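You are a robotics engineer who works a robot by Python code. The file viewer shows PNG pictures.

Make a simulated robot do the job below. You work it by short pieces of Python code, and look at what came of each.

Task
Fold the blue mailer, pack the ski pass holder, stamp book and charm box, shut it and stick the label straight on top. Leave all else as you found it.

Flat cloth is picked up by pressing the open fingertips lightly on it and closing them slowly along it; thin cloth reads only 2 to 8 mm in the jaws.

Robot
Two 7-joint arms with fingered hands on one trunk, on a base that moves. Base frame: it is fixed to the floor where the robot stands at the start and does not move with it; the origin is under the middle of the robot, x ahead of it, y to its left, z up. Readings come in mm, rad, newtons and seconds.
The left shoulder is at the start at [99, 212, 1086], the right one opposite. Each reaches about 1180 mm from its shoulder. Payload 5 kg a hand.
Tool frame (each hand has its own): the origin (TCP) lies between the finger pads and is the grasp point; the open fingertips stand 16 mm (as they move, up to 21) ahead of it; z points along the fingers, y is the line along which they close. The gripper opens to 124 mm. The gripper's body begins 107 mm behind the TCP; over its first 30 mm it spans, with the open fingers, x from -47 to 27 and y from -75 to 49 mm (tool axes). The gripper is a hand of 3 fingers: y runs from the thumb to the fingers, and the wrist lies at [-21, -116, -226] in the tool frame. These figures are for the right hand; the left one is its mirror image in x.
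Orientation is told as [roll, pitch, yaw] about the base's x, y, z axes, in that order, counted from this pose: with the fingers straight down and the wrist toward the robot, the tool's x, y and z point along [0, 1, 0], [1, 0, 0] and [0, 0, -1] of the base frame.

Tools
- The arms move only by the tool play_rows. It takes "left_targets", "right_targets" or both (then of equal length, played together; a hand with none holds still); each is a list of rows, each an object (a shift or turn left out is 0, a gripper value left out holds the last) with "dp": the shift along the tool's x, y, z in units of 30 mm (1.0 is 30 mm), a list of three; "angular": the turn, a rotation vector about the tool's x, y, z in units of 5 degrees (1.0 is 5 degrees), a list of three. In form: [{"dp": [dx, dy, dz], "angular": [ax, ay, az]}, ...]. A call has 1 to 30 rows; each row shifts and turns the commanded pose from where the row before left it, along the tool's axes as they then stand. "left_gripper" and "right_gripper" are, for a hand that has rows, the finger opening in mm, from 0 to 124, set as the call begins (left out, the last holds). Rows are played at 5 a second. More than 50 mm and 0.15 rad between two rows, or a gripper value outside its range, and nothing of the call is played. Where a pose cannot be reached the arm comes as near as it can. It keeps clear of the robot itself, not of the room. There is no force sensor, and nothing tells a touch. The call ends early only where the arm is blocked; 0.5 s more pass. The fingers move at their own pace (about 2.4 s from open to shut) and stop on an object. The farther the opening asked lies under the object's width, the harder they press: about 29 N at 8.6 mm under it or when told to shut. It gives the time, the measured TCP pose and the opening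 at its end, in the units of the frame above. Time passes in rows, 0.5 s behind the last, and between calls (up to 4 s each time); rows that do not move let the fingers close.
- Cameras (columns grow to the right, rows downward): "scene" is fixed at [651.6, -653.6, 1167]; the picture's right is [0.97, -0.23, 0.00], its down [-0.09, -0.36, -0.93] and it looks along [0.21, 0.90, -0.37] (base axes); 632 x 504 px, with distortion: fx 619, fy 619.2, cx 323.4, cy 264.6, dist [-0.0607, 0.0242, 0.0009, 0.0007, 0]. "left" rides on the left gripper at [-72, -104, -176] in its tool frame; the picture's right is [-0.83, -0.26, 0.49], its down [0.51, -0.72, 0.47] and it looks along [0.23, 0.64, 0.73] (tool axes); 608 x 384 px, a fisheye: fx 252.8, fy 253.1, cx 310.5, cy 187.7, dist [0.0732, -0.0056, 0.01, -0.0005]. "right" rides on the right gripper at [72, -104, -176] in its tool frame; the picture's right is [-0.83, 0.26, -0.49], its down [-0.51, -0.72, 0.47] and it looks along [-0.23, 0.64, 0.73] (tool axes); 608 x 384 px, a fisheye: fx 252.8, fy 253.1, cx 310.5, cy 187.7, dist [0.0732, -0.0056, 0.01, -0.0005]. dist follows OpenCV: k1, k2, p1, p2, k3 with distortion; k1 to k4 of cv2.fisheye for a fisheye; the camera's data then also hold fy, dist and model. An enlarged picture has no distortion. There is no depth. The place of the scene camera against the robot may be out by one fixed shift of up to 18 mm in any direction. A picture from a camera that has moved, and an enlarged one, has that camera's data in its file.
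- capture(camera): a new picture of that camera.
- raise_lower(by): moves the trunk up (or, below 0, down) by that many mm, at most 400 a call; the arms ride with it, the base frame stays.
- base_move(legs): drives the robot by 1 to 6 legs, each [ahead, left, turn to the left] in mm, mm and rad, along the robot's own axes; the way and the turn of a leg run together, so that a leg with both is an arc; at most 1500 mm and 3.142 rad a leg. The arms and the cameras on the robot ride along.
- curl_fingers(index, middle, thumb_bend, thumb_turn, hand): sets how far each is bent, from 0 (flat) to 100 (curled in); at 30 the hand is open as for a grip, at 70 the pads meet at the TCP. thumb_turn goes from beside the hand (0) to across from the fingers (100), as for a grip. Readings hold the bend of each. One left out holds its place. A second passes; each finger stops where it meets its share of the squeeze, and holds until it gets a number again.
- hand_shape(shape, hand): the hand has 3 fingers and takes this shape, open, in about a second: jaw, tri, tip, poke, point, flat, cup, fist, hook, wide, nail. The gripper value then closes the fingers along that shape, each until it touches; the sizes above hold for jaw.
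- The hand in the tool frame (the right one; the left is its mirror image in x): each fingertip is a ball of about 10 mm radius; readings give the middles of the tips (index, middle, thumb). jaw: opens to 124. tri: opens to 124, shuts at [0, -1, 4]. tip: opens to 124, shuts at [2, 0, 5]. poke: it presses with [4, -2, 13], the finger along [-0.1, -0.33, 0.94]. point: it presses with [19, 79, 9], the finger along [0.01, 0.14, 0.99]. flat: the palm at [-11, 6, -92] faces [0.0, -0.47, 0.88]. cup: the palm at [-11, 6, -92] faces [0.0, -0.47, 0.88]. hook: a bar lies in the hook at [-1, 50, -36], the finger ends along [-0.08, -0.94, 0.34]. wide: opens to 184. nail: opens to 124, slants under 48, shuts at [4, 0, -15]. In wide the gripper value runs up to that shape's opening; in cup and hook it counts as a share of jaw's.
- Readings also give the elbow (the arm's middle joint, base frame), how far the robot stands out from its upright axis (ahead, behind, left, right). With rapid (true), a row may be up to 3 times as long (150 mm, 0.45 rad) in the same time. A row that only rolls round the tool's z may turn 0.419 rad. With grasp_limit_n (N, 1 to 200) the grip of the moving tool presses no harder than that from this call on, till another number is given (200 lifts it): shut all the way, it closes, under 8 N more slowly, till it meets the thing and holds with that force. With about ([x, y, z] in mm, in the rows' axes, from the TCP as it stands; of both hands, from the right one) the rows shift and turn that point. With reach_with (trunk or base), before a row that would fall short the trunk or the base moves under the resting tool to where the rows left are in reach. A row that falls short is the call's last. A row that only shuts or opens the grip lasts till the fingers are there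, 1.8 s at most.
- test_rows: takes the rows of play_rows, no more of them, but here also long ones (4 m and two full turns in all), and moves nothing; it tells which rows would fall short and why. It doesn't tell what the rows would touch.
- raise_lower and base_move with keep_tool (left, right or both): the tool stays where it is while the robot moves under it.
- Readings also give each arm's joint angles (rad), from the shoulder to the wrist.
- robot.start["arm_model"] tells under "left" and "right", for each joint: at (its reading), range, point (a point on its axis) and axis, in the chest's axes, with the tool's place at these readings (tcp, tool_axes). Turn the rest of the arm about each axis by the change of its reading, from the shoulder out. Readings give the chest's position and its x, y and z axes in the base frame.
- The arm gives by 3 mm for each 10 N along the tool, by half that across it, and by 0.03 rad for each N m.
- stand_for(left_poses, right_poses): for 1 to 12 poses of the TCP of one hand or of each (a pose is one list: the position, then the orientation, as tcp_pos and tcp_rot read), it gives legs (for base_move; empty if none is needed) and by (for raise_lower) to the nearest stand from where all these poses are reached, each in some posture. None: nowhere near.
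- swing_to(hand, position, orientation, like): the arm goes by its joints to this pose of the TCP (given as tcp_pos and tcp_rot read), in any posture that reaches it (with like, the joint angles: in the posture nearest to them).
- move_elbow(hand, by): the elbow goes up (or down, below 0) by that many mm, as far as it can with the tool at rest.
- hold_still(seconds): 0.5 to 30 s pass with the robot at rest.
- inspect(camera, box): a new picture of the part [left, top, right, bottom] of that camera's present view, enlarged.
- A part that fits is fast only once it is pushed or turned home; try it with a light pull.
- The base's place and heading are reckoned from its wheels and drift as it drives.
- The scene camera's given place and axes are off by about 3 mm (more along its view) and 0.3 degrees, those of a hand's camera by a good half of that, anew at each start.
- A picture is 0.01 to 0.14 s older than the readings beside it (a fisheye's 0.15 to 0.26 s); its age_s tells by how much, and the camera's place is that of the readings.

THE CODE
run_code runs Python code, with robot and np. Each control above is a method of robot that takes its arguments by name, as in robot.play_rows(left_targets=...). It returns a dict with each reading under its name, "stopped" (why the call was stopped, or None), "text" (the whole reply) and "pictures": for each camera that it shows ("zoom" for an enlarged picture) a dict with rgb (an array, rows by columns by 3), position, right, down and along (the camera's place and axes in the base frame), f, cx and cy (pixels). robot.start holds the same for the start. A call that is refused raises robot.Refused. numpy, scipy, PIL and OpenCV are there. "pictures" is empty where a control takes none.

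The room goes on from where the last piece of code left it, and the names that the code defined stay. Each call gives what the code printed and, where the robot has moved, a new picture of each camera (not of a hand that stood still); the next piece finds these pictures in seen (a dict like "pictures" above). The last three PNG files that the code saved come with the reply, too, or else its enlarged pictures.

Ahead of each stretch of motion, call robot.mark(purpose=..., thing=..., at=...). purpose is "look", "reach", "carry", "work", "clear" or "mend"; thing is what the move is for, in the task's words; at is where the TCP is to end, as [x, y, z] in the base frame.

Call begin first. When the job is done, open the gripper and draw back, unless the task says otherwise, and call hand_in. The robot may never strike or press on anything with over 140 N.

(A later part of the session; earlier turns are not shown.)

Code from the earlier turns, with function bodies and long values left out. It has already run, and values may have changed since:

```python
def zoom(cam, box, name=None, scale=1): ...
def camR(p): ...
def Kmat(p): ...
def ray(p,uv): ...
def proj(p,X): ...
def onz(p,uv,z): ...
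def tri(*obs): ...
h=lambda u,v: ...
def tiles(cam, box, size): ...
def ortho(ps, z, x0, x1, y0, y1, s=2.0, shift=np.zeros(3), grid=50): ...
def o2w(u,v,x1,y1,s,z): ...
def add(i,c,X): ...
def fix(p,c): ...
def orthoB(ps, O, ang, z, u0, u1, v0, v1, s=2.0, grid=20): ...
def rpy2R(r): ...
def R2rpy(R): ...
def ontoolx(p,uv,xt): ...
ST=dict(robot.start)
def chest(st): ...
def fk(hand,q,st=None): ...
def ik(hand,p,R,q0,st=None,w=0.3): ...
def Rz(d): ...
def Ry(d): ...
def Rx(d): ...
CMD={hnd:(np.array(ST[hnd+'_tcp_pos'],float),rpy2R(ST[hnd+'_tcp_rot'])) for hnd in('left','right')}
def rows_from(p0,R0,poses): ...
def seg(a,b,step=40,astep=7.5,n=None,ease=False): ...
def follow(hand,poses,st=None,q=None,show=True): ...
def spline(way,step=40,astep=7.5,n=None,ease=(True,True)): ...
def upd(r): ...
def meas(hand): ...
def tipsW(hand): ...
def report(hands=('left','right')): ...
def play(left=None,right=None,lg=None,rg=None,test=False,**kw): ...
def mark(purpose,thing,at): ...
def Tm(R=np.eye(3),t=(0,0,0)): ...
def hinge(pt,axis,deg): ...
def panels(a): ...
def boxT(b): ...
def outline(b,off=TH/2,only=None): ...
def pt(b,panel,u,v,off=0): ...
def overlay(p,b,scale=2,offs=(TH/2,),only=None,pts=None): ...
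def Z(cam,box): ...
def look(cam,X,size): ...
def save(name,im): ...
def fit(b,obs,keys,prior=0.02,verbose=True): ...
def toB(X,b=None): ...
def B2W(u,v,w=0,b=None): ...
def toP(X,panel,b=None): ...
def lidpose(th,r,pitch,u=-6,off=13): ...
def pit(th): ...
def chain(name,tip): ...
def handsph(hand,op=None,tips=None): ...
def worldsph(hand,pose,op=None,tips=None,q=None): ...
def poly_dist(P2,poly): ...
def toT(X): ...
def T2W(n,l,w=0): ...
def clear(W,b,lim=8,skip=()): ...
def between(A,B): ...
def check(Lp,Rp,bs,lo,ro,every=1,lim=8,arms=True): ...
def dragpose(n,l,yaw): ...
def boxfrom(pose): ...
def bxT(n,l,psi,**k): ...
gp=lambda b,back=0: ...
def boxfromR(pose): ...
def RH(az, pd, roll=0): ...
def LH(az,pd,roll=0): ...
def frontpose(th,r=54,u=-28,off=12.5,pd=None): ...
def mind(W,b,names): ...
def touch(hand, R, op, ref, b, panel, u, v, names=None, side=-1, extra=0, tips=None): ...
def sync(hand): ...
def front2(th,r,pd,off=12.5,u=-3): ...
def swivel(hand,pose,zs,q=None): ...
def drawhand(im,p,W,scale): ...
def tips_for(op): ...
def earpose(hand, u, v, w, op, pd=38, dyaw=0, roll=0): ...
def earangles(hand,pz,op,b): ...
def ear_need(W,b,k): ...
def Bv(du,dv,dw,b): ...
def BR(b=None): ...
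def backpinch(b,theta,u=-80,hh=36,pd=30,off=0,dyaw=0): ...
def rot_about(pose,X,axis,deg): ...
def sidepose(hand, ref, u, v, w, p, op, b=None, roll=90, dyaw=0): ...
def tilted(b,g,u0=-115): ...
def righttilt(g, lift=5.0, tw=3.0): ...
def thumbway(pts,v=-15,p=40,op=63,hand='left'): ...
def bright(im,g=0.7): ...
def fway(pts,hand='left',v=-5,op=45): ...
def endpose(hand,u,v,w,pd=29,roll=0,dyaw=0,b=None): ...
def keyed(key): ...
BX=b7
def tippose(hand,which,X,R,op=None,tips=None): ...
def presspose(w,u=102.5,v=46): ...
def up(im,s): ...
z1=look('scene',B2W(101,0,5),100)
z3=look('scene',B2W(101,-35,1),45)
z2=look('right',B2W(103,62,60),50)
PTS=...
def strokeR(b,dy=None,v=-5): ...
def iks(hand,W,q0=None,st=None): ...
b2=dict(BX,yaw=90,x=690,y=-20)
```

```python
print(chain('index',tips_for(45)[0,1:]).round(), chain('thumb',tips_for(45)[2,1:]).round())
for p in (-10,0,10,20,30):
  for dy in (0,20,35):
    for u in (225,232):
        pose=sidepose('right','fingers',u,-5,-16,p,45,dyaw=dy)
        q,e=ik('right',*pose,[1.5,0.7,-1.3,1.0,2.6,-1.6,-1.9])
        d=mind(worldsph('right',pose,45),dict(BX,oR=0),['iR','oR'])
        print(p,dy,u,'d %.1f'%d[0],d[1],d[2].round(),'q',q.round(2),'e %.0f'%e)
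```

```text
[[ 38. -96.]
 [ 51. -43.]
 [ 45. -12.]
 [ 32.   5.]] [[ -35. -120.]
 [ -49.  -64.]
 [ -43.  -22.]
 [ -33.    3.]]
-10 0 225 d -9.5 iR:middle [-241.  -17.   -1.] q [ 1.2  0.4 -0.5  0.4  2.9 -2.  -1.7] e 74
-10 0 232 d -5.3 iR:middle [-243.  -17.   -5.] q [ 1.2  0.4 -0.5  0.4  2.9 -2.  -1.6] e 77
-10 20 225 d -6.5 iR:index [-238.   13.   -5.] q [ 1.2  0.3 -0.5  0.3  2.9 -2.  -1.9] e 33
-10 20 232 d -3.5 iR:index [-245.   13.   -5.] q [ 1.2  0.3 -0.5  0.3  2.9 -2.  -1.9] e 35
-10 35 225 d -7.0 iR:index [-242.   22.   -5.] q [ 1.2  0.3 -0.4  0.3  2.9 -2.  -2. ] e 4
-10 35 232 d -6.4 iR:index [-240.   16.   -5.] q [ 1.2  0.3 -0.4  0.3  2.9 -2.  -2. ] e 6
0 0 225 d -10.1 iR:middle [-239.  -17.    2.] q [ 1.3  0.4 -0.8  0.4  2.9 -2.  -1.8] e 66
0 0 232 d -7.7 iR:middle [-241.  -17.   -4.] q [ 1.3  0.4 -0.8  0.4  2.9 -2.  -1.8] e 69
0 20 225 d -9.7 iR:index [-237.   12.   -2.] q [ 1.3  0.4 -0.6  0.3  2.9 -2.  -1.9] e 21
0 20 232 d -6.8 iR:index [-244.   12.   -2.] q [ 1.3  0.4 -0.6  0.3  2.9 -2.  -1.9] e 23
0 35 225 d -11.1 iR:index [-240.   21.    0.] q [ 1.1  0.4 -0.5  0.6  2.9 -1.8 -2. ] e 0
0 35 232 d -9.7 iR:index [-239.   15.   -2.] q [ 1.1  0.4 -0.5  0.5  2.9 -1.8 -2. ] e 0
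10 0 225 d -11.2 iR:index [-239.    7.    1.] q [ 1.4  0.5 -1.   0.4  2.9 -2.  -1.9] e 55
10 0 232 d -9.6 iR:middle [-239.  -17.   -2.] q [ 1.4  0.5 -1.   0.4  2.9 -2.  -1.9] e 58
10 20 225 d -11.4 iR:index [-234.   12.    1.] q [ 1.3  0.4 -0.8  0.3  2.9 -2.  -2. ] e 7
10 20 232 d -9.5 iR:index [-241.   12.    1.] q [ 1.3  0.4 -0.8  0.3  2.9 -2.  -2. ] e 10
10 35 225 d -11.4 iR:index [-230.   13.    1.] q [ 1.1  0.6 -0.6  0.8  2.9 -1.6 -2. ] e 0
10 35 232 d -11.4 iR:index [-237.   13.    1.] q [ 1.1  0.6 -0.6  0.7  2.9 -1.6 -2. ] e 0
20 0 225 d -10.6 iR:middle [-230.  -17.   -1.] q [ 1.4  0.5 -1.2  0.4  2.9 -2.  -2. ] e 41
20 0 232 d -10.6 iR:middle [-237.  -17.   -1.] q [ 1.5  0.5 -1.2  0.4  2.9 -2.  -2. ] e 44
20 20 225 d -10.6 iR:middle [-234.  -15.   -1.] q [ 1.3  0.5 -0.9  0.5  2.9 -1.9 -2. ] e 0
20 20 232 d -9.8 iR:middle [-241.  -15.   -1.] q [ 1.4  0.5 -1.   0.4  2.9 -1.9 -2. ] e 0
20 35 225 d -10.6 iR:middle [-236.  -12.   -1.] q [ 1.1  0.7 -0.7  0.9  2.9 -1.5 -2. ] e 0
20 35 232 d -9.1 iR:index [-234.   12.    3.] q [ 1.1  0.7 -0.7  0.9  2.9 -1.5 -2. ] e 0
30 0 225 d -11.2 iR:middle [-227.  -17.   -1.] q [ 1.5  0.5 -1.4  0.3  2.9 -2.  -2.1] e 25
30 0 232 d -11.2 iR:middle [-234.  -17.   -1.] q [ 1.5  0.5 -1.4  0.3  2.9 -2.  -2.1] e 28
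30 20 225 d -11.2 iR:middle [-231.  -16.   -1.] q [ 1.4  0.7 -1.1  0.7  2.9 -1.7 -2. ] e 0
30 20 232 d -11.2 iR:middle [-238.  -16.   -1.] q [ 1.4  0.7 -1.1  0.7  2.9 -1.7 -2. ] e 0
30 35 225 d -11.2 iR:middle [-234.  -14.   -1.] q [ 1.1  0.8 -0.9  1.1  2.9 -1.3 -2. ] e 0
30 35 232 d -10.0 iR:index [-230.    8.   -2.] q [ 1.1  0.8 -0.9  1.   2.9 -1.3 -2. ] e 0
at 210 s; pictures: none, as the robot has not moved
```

```python
BX.update(feR=87,beR=80,sL=80,iL=99,oR=0,sR=0,iR=0)
p0,R0=CMD['right']
S0=sidepose('right','fingers',268,-5,-40,22,45,dyaw=22); S1=sidepose('right','fingers',229,-5,-46,22,45,dyaw=22)
way=[CMD['right'],(p0+Bv(-3,2,28,BX),R0),(p0+Bv(-60,10,75,BX),R0),sidepose('right','fingers',130,45,135,42,45,dyaw=30,roll=82),sidepose('right','fingers',255,5,70,30,45,dyaw=24),sidepose('right','fingers',272,-5,5,24,45,dyaw=22),sidepose('right','fingers',262,-5,-38,22,45,dyaw=22),S1]
Rp=spline(way,step=42,astep=7)
pl,Rl=CMD['left']
Lp=[(pl,Rl)]*4+[(pl+[0,0,-1.5],Rl),(pl+[0,0,-3],Rl),(pl+[0,0,-4.5],Rl)]
print(len(Rp))
check(Lp,Rp,BX,0,45,every=1,lim=12)
play(left=Lp,right=Rp,test=True)
```

```text
16
0 L {'feL:index': -6, 'feL:middle': 12, 'feL:thumb': 3, 'beL:index': 3, 'beL:middle': -5, 'beL:thumb': 2, 'oL:index': 0, 'oL:middle': 1, 'oL:thumb': -4, 'sL:index': 11, 'sL:thumb': 11, 'iL:index': -7, 'iL:middle': -6, 'iL:thumb': 2} R {'front:index': 12, 'feL:middle': 9, 'oL:index': 10, 'oL:middle': 9, 'sL:index': 10, 'sL:middle': 6, 'iL:index': 11, 'iL:middle': 6} LR (9, 'palm', 'middle') 
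1 L {'feL:index': -6, 'feL:middle': 12, 'feL:thumb': 3, 'beL:index': 3, 'beL:middle': -5, 'beL:thumb': 2, 'oL:index': 0, 'oL:middle': 1, 'oL:thumb': -4, 'sL:index': 11, 'sL:thumb': 11, 'iL:index': -7, 'iL:middle': -6, 'iL:thumb': 2} R {} LR (12, 'palm', 'middle') 
2 L {'feL:index': -6, 'feL:middle': 12, 'feL:thumb': 3, 'beL:index': 3, 'beL:middle': -5, 'beL:thumb': 2, 'oL:index': 0, 'oL:middle': 1, 'oL:thumb': -4, 'sL:index': 11, 'sL:thumb': 11, 'iL:index': -7, 'iL:middle': -6, 'iL:thumb': 2} R {} LR (35, 'palm', 'middle') 
3 L {'feL:index': -6, 'feL:middle': 12, 'feL:thumb': 3, 'beL:index': 3, 'beL:middle': -5, 'beL:thumb': 2, 'oL:index': 0, 'oL:middle': 1, 'oL:thumb': -4, 'sL:index': 11, 'sL:thumb': 11, 'iL:index': -7, 'iL:middle': -6, 'iL:thumb': 2} R {} LR (64, 'index', 'middle') 
4 L {'feL:index': -6, 'feL:middle': 12, 'feL:thumb': 3, 'beL:index': 3, 'beL:middle': -5, 'beL:thumb': 2, 'oL:index': 0, 'oL:middle': 1, 'oL:thumb': -4, 'sL:index': 11, 'sL:thumb': 11, 'iL:index': -7, 'iL:middle': -6, 'iL:thumb': 2} R {} LR (93, 'index', 'index') 
5 L {'base:index': 11, 'base:middle': 11, 'feL:index': -6, 'feL:middle': 11, 'feL:thumb': 3, 'beL:index': 3, 'beL:middle': -5, 'beL:thumb': 2, 'oL:index': 0, 'oL:middle': 1, 'oL:thumb': -4, 'sL:index': 11, 'sL:thumb': 11, 'iL:index': -7, 'iL:middle': -6, 'iL:thumb': 2} R {} LR (125, 'index', 'index') 
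6 L {'base:index': 10, 'base:middle': 10, 'base:thumb': 11, 'feL:index': -6, 'feL:middle': 11, 'feL:thumb': 3, 'beL:index': 3, 'beL:middle': -5, 'beL:thumb': 2, 'oL:index': 0, 'oL:middle': 1, 'oL:thumb': -4, 'sL:index': 12, 'sL:thumb': 11, 'iL:index': -7, 'iL:middle': -6, 'iL:thumb': 2} R {} LR (160, 'index', 'index') 
7 L {'base:index': 10, 'base:middle': 10, 'base:thumb': 11, 'feL:index': -6, 'feL:middle': 11, 'feL:thumb': 3, 'beL:index': 3, 'beL:middle': -5, 'beL:thumb': 2, 'oL:index': 0, 'oL:middle': 1, 'oL:thumb': -4, 'sL:index': 12, 'sL:thumb': 11, 'iL:index': -7, 'iL:middle': -6, 'iL:thumb': 2} R {} LR (195, 'index', 'index') 
8 L {'base:index': 10, 'base:middle': 10, 'base:thumb': 11, 'feL:index': -6, 'feL:middle': 11, 'feL:thumb': 3, 'beL:index': 3, 'beL:middle': -5, 'beL:thumb': 2, 'oL:index': 0, 'oL:middle': 1, 'oL:thumb': -4, 'sL:index': 12, 'sL:thumb': 11, 'iL:index': -7, 'iL:middle': -6, 'iL:thumb': 2} R {} LR (230, 'middle', 'index') 
9 L {'base:index': 10, 'base:middle': 10, 'base:thumb': 11, 'feL:index': -6, 'feL:middle': 11, 'feL:thumb': 3, 'beL:index': 3, 'beL:middle': -5, 'beL:thumb': 2, 'oL:index': 0, 'oL:middle': 1, 'oL:thumb': -4, 'sL:index': 12, 'sL:thumb': 11, 'iL:index': -7, 'iL:middle': -6, 'iL:thumb': 2} R {} LR (259, 'middle', 'index') 
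10 L {'base:index': 10, 'base:middle': 10, 'base:thumb': 11, 'feL:index': -6, 'feL:middle': 11, 'feL:thumb': 3, 'beL:index': 3, 'beL:middle': -5, 'beL:thumb': 2, 'oL:index': 0, 'oL:middle': 1, 'oL:thumb': -4, 'sL:index': 12, 'sL:thumb': 11, 'iL:index': -7, 'iL:middle': -6, 'iL:thumb': 2} R {} LR (285, 'middle', 'index') 
11 L {'base:index': 10, 'base:middle': 10, 'base:thumb': 11, 'feL:index': -6, 'feL:middle': 11, 'feL:thumb': 3, 'beL:index': 3, 'beL:middle': -5, 'beL:thumb': 2, 'oL:index': 0, 'oL:middle': 1, 'oL:thumb': -4, 'sL:index': 12, 'sL:thumb': 11, 'iL:index': -7, 'iL:middle': -6, 'iL:thumb': 2} R {} LR (302, 'middle', 'index') 
12 L {'base:index': 10, 'base:middle': 10, 'base:thumb': 11, 'feL:index': -6, 'feL:middle': 11, 'feL:thumb': 3, 'beL:index': 3, 'beL:middle': -5, 'beL:thumb': 2, 'oL:index': 0, 'oL:middle': 1, 'oL:thumb': -4, 'sL:index': 12, 'sL:thumb': 11, 'iL:index': -7, 'iL:middle': -6, 'iL:thumb': 2} R {} LR (313, 'middle', 'index') 
13 L {'base:index': 10, 'base:middle': 10, 'base:thumb': 11, 'feL:index': -6, 'feL:middle': 11, 'feL:thumb': 3, 'beL:index': 3, 'beL:middle': -5, 'beL:thumb': 2, 'oL:index': 0, 'oL:middle': 1, 'oL:thumb': -4, 'sL:index': 12, 'sL:thumb': 11, 'iL:index': -7, 'iL:middle': -6, 'iL:thumb': 2} R {} LR (317, 'middle', 'index') ikerr 0 5
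14 L {'base:index': 10, 'base:middle': 10, 'base:thumb': 11, 'feL:index': -6, 'feL:middle': 11, 'feL:thumb': 3, 'beL:index': 3, 'beL:middle': -5, 'beL:thumb': 2, 'oL:index': 0, 'oL:middle': 1, 'oL:thumb': -4, 'sL:index': 12, 'sL:thumb': 11, 'iL:index': -7, 'iL:middle': -6, 'iL:thumb': 2} R {} LR (300, 'middle', 'index') ikerr 0 2
15 L {'base:index': 10, 'base:middle': 10, 'base:thumb': 11, 'feL:index': -6, 'feL:middle': 11, 'feL:thumb': 3, 'beL:index': 3, 'beL:middle': -5, 'beL:thumb': 2, 'oL:index': 0, 'oL:middle': 1, 'oL:thumb': -4, 'sL:index': 12, 'sL:thumb': 11, 'iL:index': -7, 'iL:middle': -6, 'iL:thumb': 2} R {'iR:index': 6, 'iR:middle': 6} LR (287, 'middle', 'index') 
ql [1.38, 0.85, -1.11, 2.04, -1.92, 0.99, 3.0] [ 346.3  548.8 1002.5] qr [1.35, 0.49, -1.0, 0.36, 2.86, -1.89, -2.06] [ 413.9 -410.8  930.7]
right hand would fall short: row 14 (row 14: joint 6 at its end (1 is at the shoulder); short by 14.0 mm and 0.017 rad; another posture of the arm reaches the last pose; with reach_with the robot looks for a place from which the rows are in reach)
left fingertips at the last pose, as now bent (base frame): [[619.0, 37.0, 811.0], [642.0, 46.0, 811.0], [614.0, 72.0, 811.0]]
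right fingertips at the last pose, as now bent (base frame): [[742.0, -252.0, 747.0], [764.0, -250.0, 756.0], [751.0, -280.0, 681.0]]
at 210 s; pictures: scene
```

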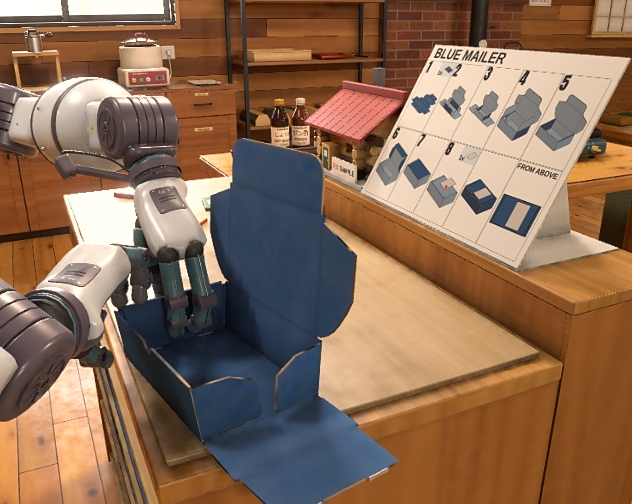

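```python
def checkR(Rp,b,op,q=None,lim=12,hand='right',other=None,oop=0):
    q=np.array(ST[hand+'_joint angles']) if q is None else q; oh='left' if hand=='right' else 'right'
    B=worldsph(oh,other or CMD[oh],oop,q=np.array(ST[oh+'_joint angles']))
    for i,P in enumerate(Rp):
        q,e=ik(hand,*P,q); A=worldsph(hand,P,op if not isinstance(op,list) else op[min(i,len(op)-1)],q=q)
        bb=b[min(i,len(b)-1)] if isinstance(b,list) else b
        print(i,P[0].round(),clear(A,bb,lim),between(A,B),q.round(2),'ERR %.0f'%e if e>1 else '')
    return q
SP=lambda u,v,w,p,dy,roll=90: sidepose('right','fingers',u,v,w,p,45,dyaw=dy,roll=roll)
S1=SP(232,0,-42,22,33)
way=[CMD['right'],(p0+Bv(-3,2,28,BX),R0),(p0+Bv(-60,10,72,BX),R0),SP(130,45,128,42,34,82),SP(245,15,66,30,33),SP(268,3,5,24,33),SP(260,0,-34,22,33),S1]
Rp=spline(way,step=42,astep=7)
q=checkR(Rp,BX,45)
play(left=Lp,right=Rp,test=True)
DY=[33,31,26,20,12,5,0,0,0,0,0,0]
PTS=[(232,-42,22),(229,5,26),(216,48,32),(197,73,35),(168,88,37),(135,102,39),(105,105,41),(84,101,44),(72,94,47),(65,86,56),(60,73.5,68),(57.5,57,77)]
W=[SP(u,v,w,p,d) for (u,w,p),d,v in zip(PTS,DY,[0,0,-1,-2,-4,-5,-5,-5,-5,-5,-5,-5])]
q=checkR(W,dict(BX,oR=-90),45,q)
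```

```text
0 [551.   7. 858.] {'front:index': 12, 'feL:middle': 10, 'oL:index': 10, 'oL:middle': 10, 'sL:index': 10, 'sL:middle': 6, 'iL:index': 11, 'iL:middle': 6} (9, 'middle', 'palm') [ 1.4  1.  -1.4  2.2  1.5 -0.2 -0.3] 
1 [555. -14. 892.] {} (13, 'middle', 'palm') [ 1.4  1.1 -1.3  2.2  1.7 -0.2 -0.4] 
2 [565. -49. 909.] {} (37, 'middle', 'index') [ 1.4  1.1 -1.3  2.2  2.  -0.3 -0.7] 
3 [581. -87. 909.] {} (68, 'middle', 'index') [ 1.3  1.2 -1.2  2.1  2.4 -0.3 -1.2] 
4 [ 602. -123.  907.] {} (97, 'index', 'index') [ 1.3  1.2 -1.2  2.   2.7 -0.4 -1.4] 
5 [ 624. -158.  904.] {} (130, 'index', 'index') [ 1.3  1.2 -1.2  1.9  2.8 -0.6 -1.6] 
6 [ 648. -192.  901.] {} (166, 'index', 'index') [ 1.2  1.2 -1.1  1.8  2.9 -0.7 -1.6] 
7 [ 672. -224.  893.] {} (203, 'index', 'index') [ 1.1  1.1 -0.9  1.7  2.9 -0.8 -1.7] 
8 [ 695. -254.  876.] {} (236, 'index', 'middle') [ 1.1  1.1 -0.8  1.5  2.9 -1.  -1.7] 
9 [ 717. -280.  853.] {} (264, 'index', 'middle') [ 1.1  1.  -0.8  1.4  2.9 -1.2 -1.8] 
10 [ 738. -298.  822.] {} (288, 'index', 'middle') [ 1.1  0.9 -0.8  1.1  2.9 -1.3 -1.9] 
11 [ 751. -307.  784.] {} (305, 'index', 'middle') [ 1.1  0.8 -0.8  0.9  2.9 -1.5 -1.9] 
12 [ 753. -305.  744.] {} (313, 'index', 'middle') [ 1.2  0.7 -0.8  0.8  2.9 -1.6 -2. ] 
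13 [ 748. -286.  723.] {'iR:index': 9} (301, 'index', 'middle') [ 1.1  0.7 -0.8  0.7  2.9 -1.6 -2. ] 
14 [ 742. -273.  721.] {'iR:index': 0, 'iR:middle': 5} (288, 'index', 'middle') [ 1.1  0.7 -0.8  0.8  2.9 -1.5 -2. ] 
every row is in reach
left fingertips at the last pose, as now bent (base frame): [[619.0, 37.0, 811.0], [642.0, 46.0, 811.0], [614.0, 72.0, 811.0]]
right fingertips at the last pose, as now bent (base frame): [[738.0, -255.0, 751.0], [760.0, -257.0, 760.0], [742.0, -284.0, 685.0]]
0 [ 742. -273.  721.] {} (288, 'index', 'middle') [ 1.1  0.7 -0.8  0.8  2.9 -1.5 -2. ] 
1 [ 741. -272.  769.] {} (272, 'index', 'middle') [ 1.1  0.7 -0.8  1.   2.8 -1.4 -1.9] 
2 [ 739. -263.  815.] {} (254, 'index', 'middle') [ 1.2  0.8 -0.8  1.1  2.7 -1.4 -1.8] 
3 [ 734. -246.  841.] {} (235, 'index', 'middle') [ 1.2  0.8 -0.8  1.1  2.6 -1.5 -1.7] 
4 [ 729. -220.  856.] {} (208, 'index', 'middle') [ 1.3  0.7 -0.8  1.1  2.5 -1.6 -1.6] 
5 [ 720. -189.  871.] {} (178, 'index', 'middle') [ 1.3  0.7 -0.8  1.1  2.5 -1.6 -1.6] 
6 [ 711. -162.  875.] {} (148, 'middle', 'middle') [ 1.3  0.6 -0.8  1.1  2.4 -1.7 -1.6] 
7 [ 703. -144.  872.] {'beR:thumb': 5} (127, 'middle', 'middle') [ 1.3  0.6 -0.8  1.2  2.4 -1.6 -1.6] 
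8 [ 699. -133.  867.] {'feR:thumb': 3, 'beR:thumb': -3} (114, 'middle', 'middle') [ 1.3  0.6 -0.8  1.2  2.3 -1.6 -1.5] 
9 [ 697. -129.  863.] {'feR:thumb': 3, 'beR:thumb': -3} (103, 'middle', 'middle') [ 1.3  0.7 -0.8  1.3  2.2 -1.6 -1.5] 
10 [ 696. -127.  857.] {'feR:thumb': 3, 'beR:thumb': -3} (92, 'middle', 'middle') [ 1.4  0.7 -0.8  1.4  2.  -1.6 -1.4] 
11 [ 696. -125.  846.] {'feR:thumb': 3, 'beR:thumb': -3} (82, 'middle', 'middle') [ 1.4  0.6 -0.8  1.5  1.8 -1.6 -1.3]
at 210 s; pictures: scene
```

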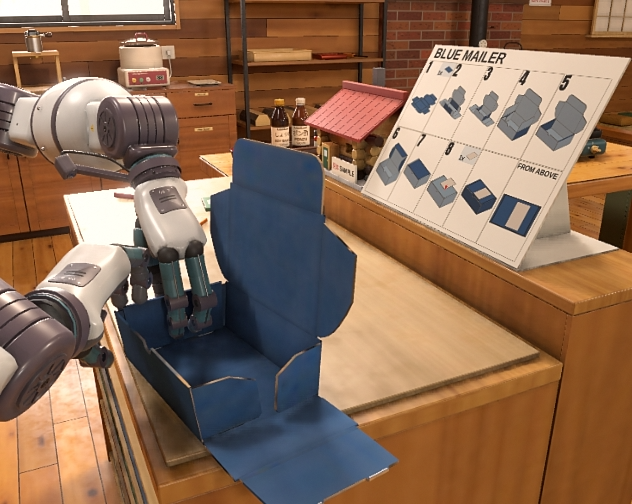

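```python
mark('reach','blue mailer: right side flap',S1[0])
r=play(left=Lp,right=Rp,lg=0,rg=45,grasp_limit_n=200)
report()
print([toB(x,BX) for x in tipsW('right')], [toB(x,BX) for x in tipsW('left')])
ps={c:fix(robot.capture(camera=c)['pictures'][c],c) for c in ('scene','right')}
save('a.png',overlay(ps['scene'],BX,2,pts=tipsW('right'))); save('b.png',overlay(ps['right'],BX,2))
```

```text
left tcp [621.1  55.4 819. ] err [0.4 0.1 2.8] roterr [-0.2 -0.3 -0.1] open 4.4 wide bend [70.0, 69.0, 69.0, 100.0] 
   tips [[-9.7, 10.8, 5.3], [15.9, 11.9, 4.0], [0.0, -11.7, 3.2]] elbow [347.4, 548.5, 1004.7] q [1.384, 0.852, -1.112, 2.042, -1.918, 0.981, 3.004]
right tcp [ 741.6 -271.9  720.1] err [-0.5  0.7 -1.1] roterr [ 0.1 -0.4 -0.3] open 45.3 wide bend [56.0, 56.0, 55.0, 100.0] 
   tips [[9.2, 32.1, 5.0], [-14.9, 31.4, 6.3], [-0.3, -32.8, 3.4]] elbow [313.3, -433.3, 853.1] q [1.016, 0.506, -0.295, 0.794, 2.438, -1.63, -1.871]
t 213.9 stopped None chest [60.1, -1.4, 1219.7]
[array([[-224.1,   11. ,  -41.8]]), array([[-236.5,   -9.7,  -42.8]]), array([[-251. ,   16.8, -101.4]])] [array([[94.3,  8.4, 24.5]]), array([[ 93.3, -17.2,  25.9]]), array([[116.9,  -1.2,  25.3]])]
at 214 s; pictures: scene, right, left, a.png, b.png
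```

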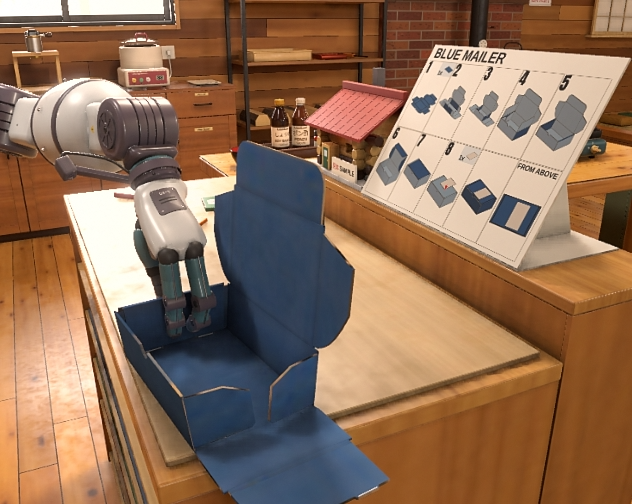

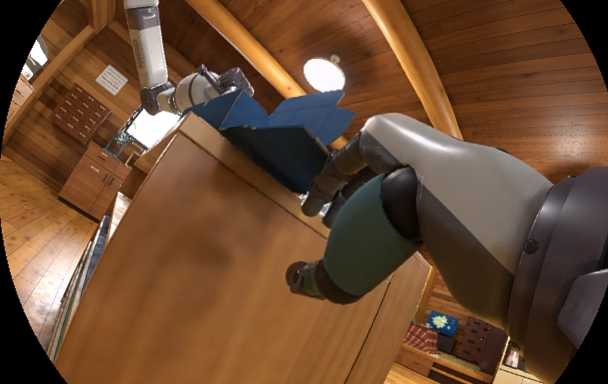

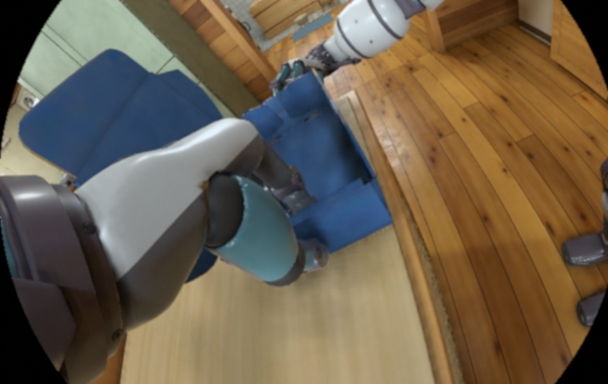

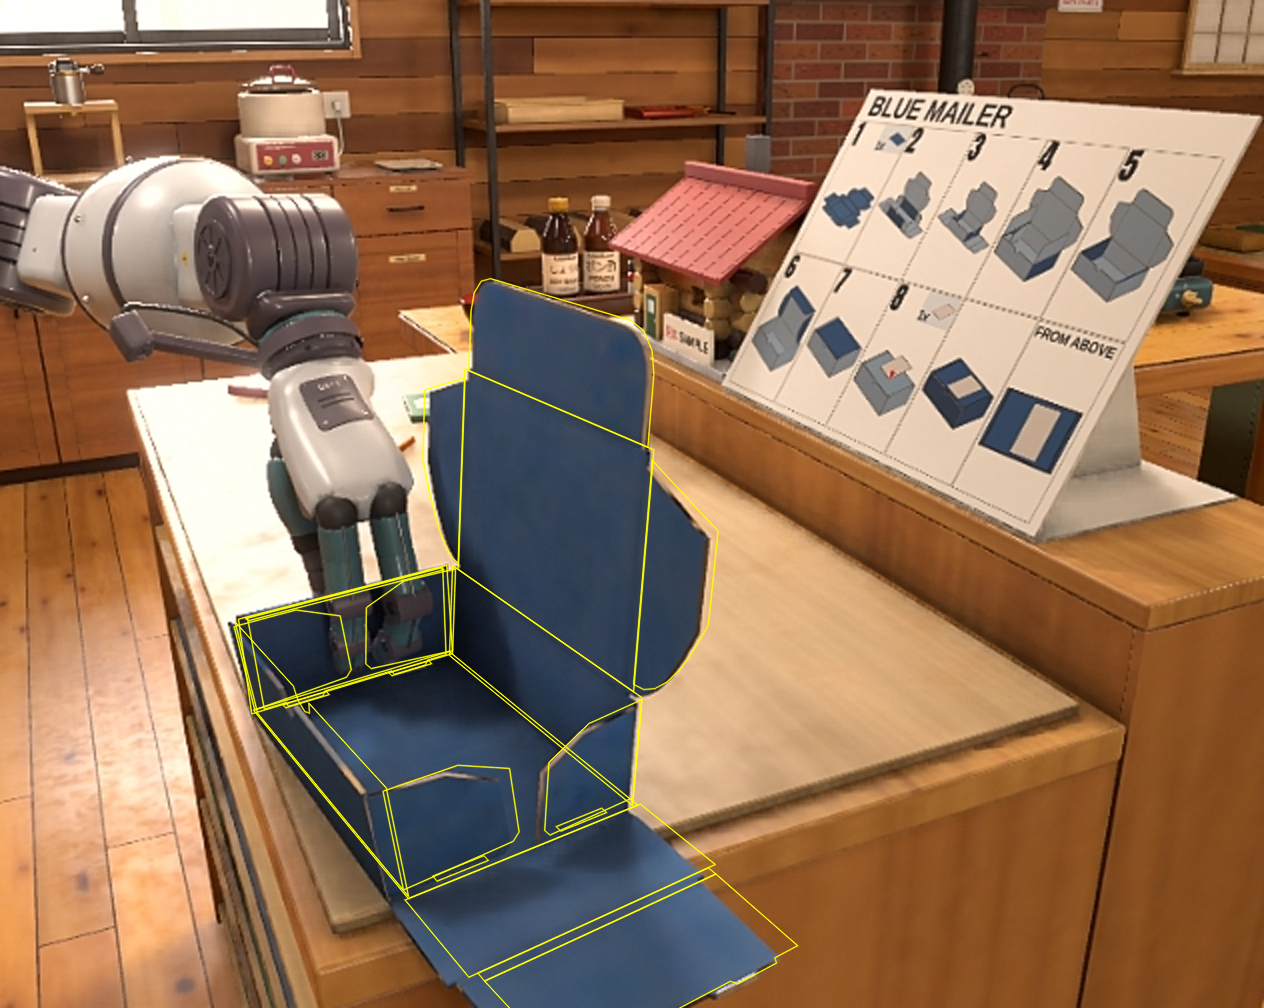

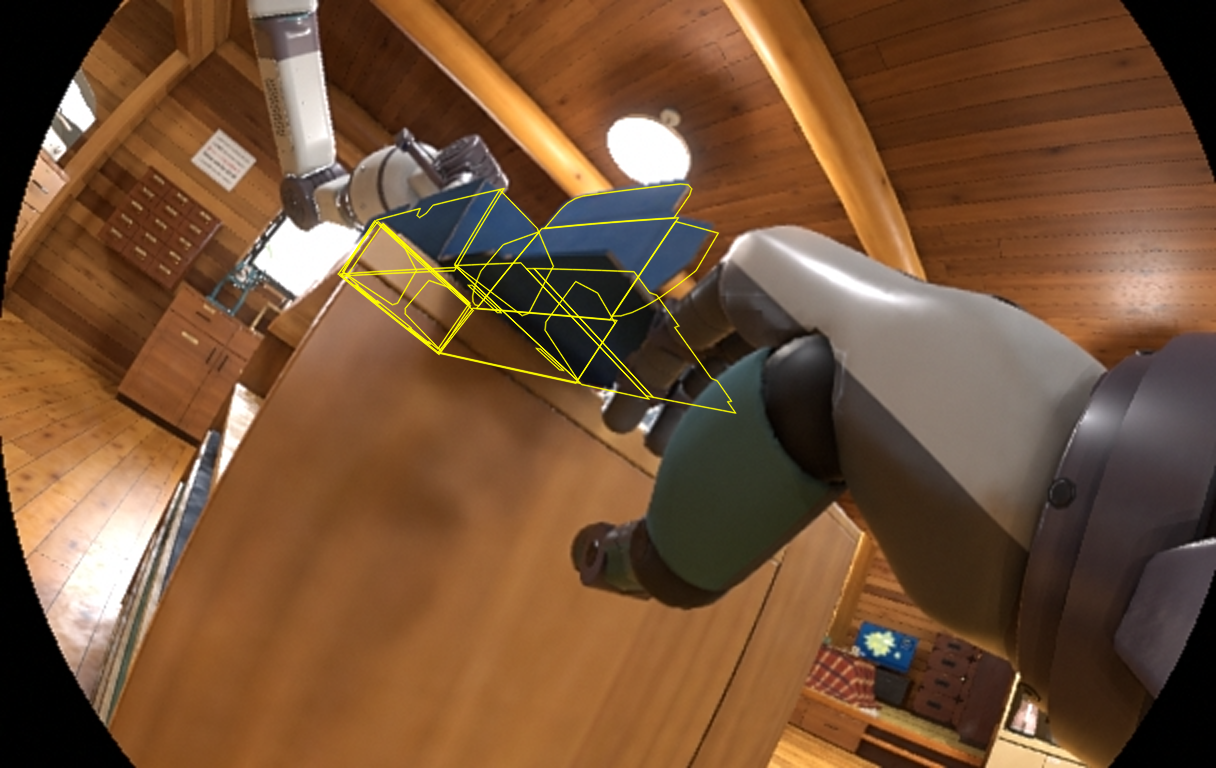

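```python
zA=Z('scene',[100,260,400,500])
save('a.png',bright(up(zA['rgb'],2),1.6))
zB=Z('left',[230,50,410,230]); save('b.png',up(zB['rgb'],2))
```

```text
at 214 s; pictures: a.png, b.png
```

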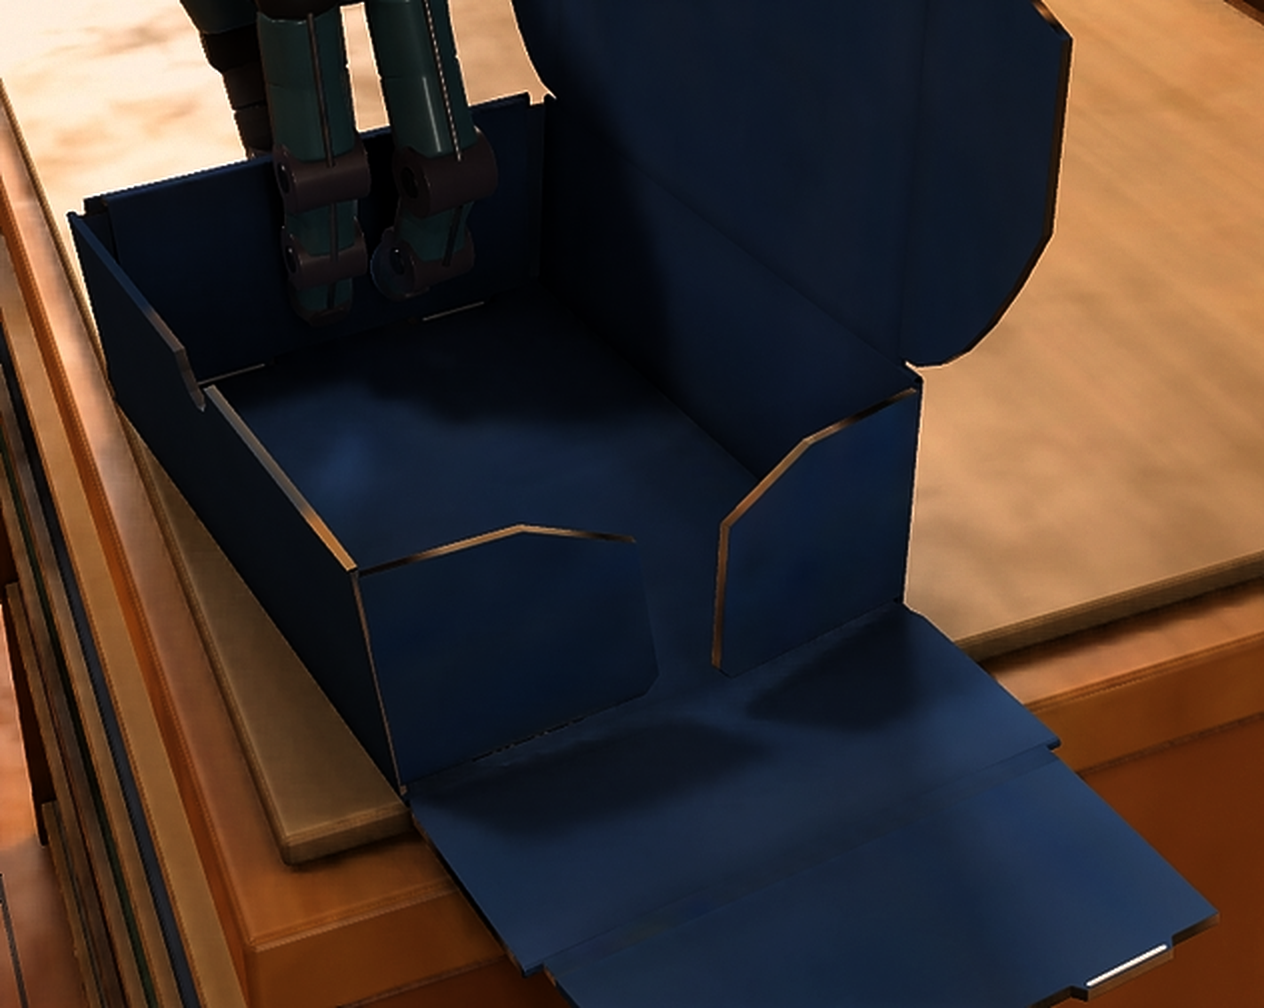

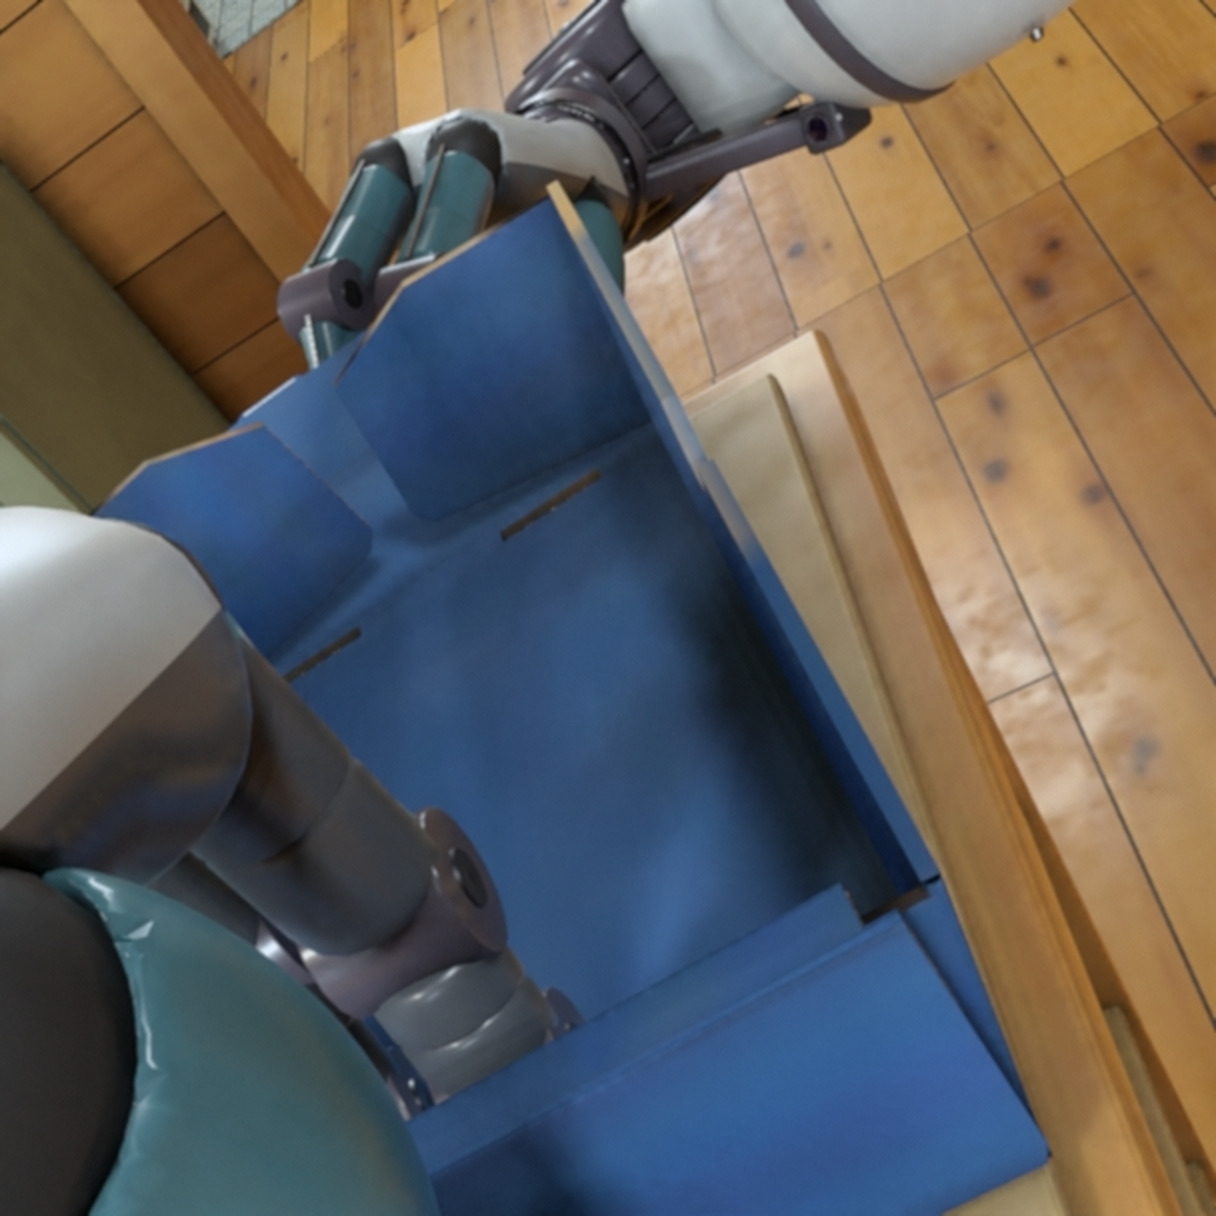

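```python
obs=[(zA,'front',-105,129,-1,(352,573)),(zA,'front',105,129,-1,(68,215)),(zA,'front',-11,129,1,(213,386)),(zA,'front',11,129,1,(184,347)),
(zA,'oR',-171.5,67.7,1,(523,968)),(zA,'oR',-171.5,-67.7,1,(1059,741)),(zA,'iR',-239,-61,1,(1218,912)),(zA,'back',-105,-129,1,(917,378)),
(zA,'wR',-151,-233.5,1,(1062,38)),(zA,'wR',-151,-187,1,(1047,232)),(zA,'feR',-142,124.8,-1,(521,532)),(zA,'beR',-142,-124.8,-1,(809,443)),
(zB,'base',-101.6,21,1,(503,535)),(zB,'base',-101.6,49,1,(599,475)),(zB,'base',-101.6,-21,1,(360,632)),(zB,'front',-105,129,0,(553,186))]
BX=fit(BX,obs,['x','y','yaw','front','back','oR','feR','beR'])
print([toB(x,BX) for x in tipsW('right')], [toB(x,BX) for x in tipsW('left')])
PTS=[(229,5,26),(216,48,32),(197,73,35),(168,88,37),(135,102,39),(105,105,41),(84,101,44),(72,94,47),(65,86,56),(60,73.5,68),(57.5,57,77)]
W=[SP(u,v,w,p,d) for (u,w,p),d,v in zip(PTS,[30,25,19,12,5,0,0,0,0,0,0],[-4,-3,-3,-4,-4,-4,-4,-4,-4,-4,-4])]
Rp=spline([CMD['right']]+W,step=17,astep=5); print(len(Rp))
play(right=Rp,test=True)
q=checkR(Rp[::2],dict(BX,oR=-90),45)
```

```text
{'x': 657.0, 'y': -45.2, 'yaw': 110.3, 'front': 84.1, 'back': 84.0, 'oR': 0.5, 'feR': 82.2, 'beR': 77.8} res [1.4 0.7 0.5 0.1 0.4 1.  0.7 1.5 0.7 0.6 0.  0.2 1.2 0.9 0.7 1.3]
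[array([[-222.9,   -1.1,  -41.8]]), array([[-234.6,  -22.2,  -42.8]]), array([[-250. ,    3.8, -101.4]])] [array([[95.3,  8. , 24.5]]), array([[ 95.3, -17.7,  25.9]]), array([[118.3,  -0.9,  25.3]])]
23
every row is in reach
right fingertips at the last pose, as now bent (base frame): [[669.0, -102.0, 849.0], [692.0, -94.0, 849.0], [700.0, -159.0, 837.0]]
0 [ 740. -274.  729.] {} (285, 'index', 'middle') [ 1.   0.5 -0.3  0.8  2.4 -1.6 -1.8] 
1 [ 735. -276.  762.] {} (275, 'index', 'middle') [ 1.   0.6 -0.3  1.   2.4 -1.5 -1.8] 
2 [ 731. -273.  794.] {} (264, 'index', 'middle') [ 1.   0.6 -0.3  1.1  2.4 -1.5 -1.7] 
3 [ 728. -263.  826.] {} (250, 'index', 'middle') [ 1.   0.6 -0.3  1.1  2.3 -1.6 -1.6] 
4 [ 723. -240.  849.] {} (226, 'index', 'middle') [ 1.1  0.6 -0.3  1.2  2.2 -1.6 -1.5] 
5 [ 715. -212.  864.] {} (198, 'index', 'middle') [ 1.1  0.5 -0.3  1.2  2.2 -1.7 -1.5] 
6 [ 707. -182.  874.] {} (167, 'middle', 'middle') [ 1.2  0.5 -0.3  1.2  2.1 -1.8 -1.4] 
7 [ 696. -150.  873.] {'feR:thumb': 10, 'beR:thumb': 6} (132, 'middle', 'middle') [ 1.2  0.5 -0.3  1.3  2.1 -1.8 -1.4] 
8 [ 691. -135.  865.] {'feR:thumb': -1, 'beR:thumb': -2} (109, 'middle', 'middle') [ 1.1  0.5 -0.4  1.4  2.  -1.8 -1.3] 
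9 [ 690. -132.  861.] {'feR:thumb': -1, 'beR:thumb': -2} (100, 'middle', 'middle') [ 1.2  0.5 -0.4  1.4  1.8 -1.8 -1.3] 
10 [ 689. -130.  854.] {'feR:thumb': 0, 'beR:thumb': -2} (92, 'middle', 'middle') [ 1.2  0.5 -0.4  1.5  1.7 -1.8 -1.2] 
11 [ 689. -129.  846.] {'feR:thumb': -1, 'beR:thumb': -3} (84, 'middle', 'middle') [ 1.2  0.5 -0.4  1.5  1.6 -1.8 -1.2]
at 214 s; pictures: scene
```

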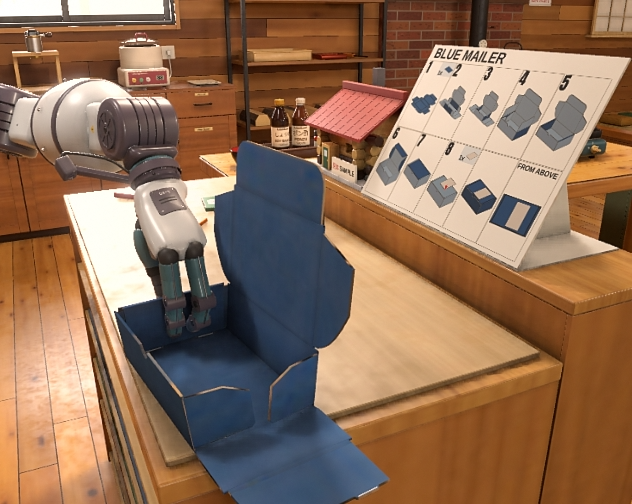

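```python
mark('work','blue mailer: fold the right side wall up',Rp[13][0])
r=play(right=Rp[:14])
report()
print([toB(x,BX) for x in tipsW('right')], [toB(x,BX) for x in tipsW('left')])
zB=Z('left',[230,30,410,210]); save('b.png',overlay(zB,BX,2,only=['base','front','feR','beR']))
zC=look('right',B2W(-110,0,50),200); save('c.png',bright(overlay(zC,BX,2,only=['base','front','feR','beR']),1.5))
```

```text
left tcp [621.   55.7 818.9] err [0.3 0.4 2.7] roterr [-0.4 -0.2  0. ] open 4.4 wide bend [70.0, 70.0, 68.0, 100.0] 
   tips [[-8.9, 9.9, 4.3], [15.9, 11.9, 4.0], [-0.3, -13.4, 3.3]] elbow [346.4, 551.1, 1002.3] q [1.382, 0.853, -1.11, 2.042, -1.918, 0.979, 3.004]
right tcp [ 703.  -164.1  877.6] err [0.9 1.7 2.5] roterr [-0.1 -0.1  0.1] open 45.9 wide bend [58.0, 56.0, 54.0, 100.0] 
   tips [[8.0, 29.1, 4.6], [-15.9, 32.2, 3.4], [0.0, -33.8, 3.6]] elbow [371.7, -460.3, 923.9] q [1.236, 0.585, -0.564, 1.203, 2.292, -1.712, -1.491]
t 217.2 stopped None chest [60.0, -1.6, 1220.0]
[array([[-104.8,    6.3,  106.6]]), array([[-103.6,  -17.6,  109.7]]), array([[-147.1,   -1.8,   60. ]])] [array([[96.6,  7.2, 25.4]]), array([[ 95.7, -17.7,  25.8]]), array([[120.3,  -0.5,  25. ]])]
at 217 s; pictures: scene, right, b.png, c.png
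```

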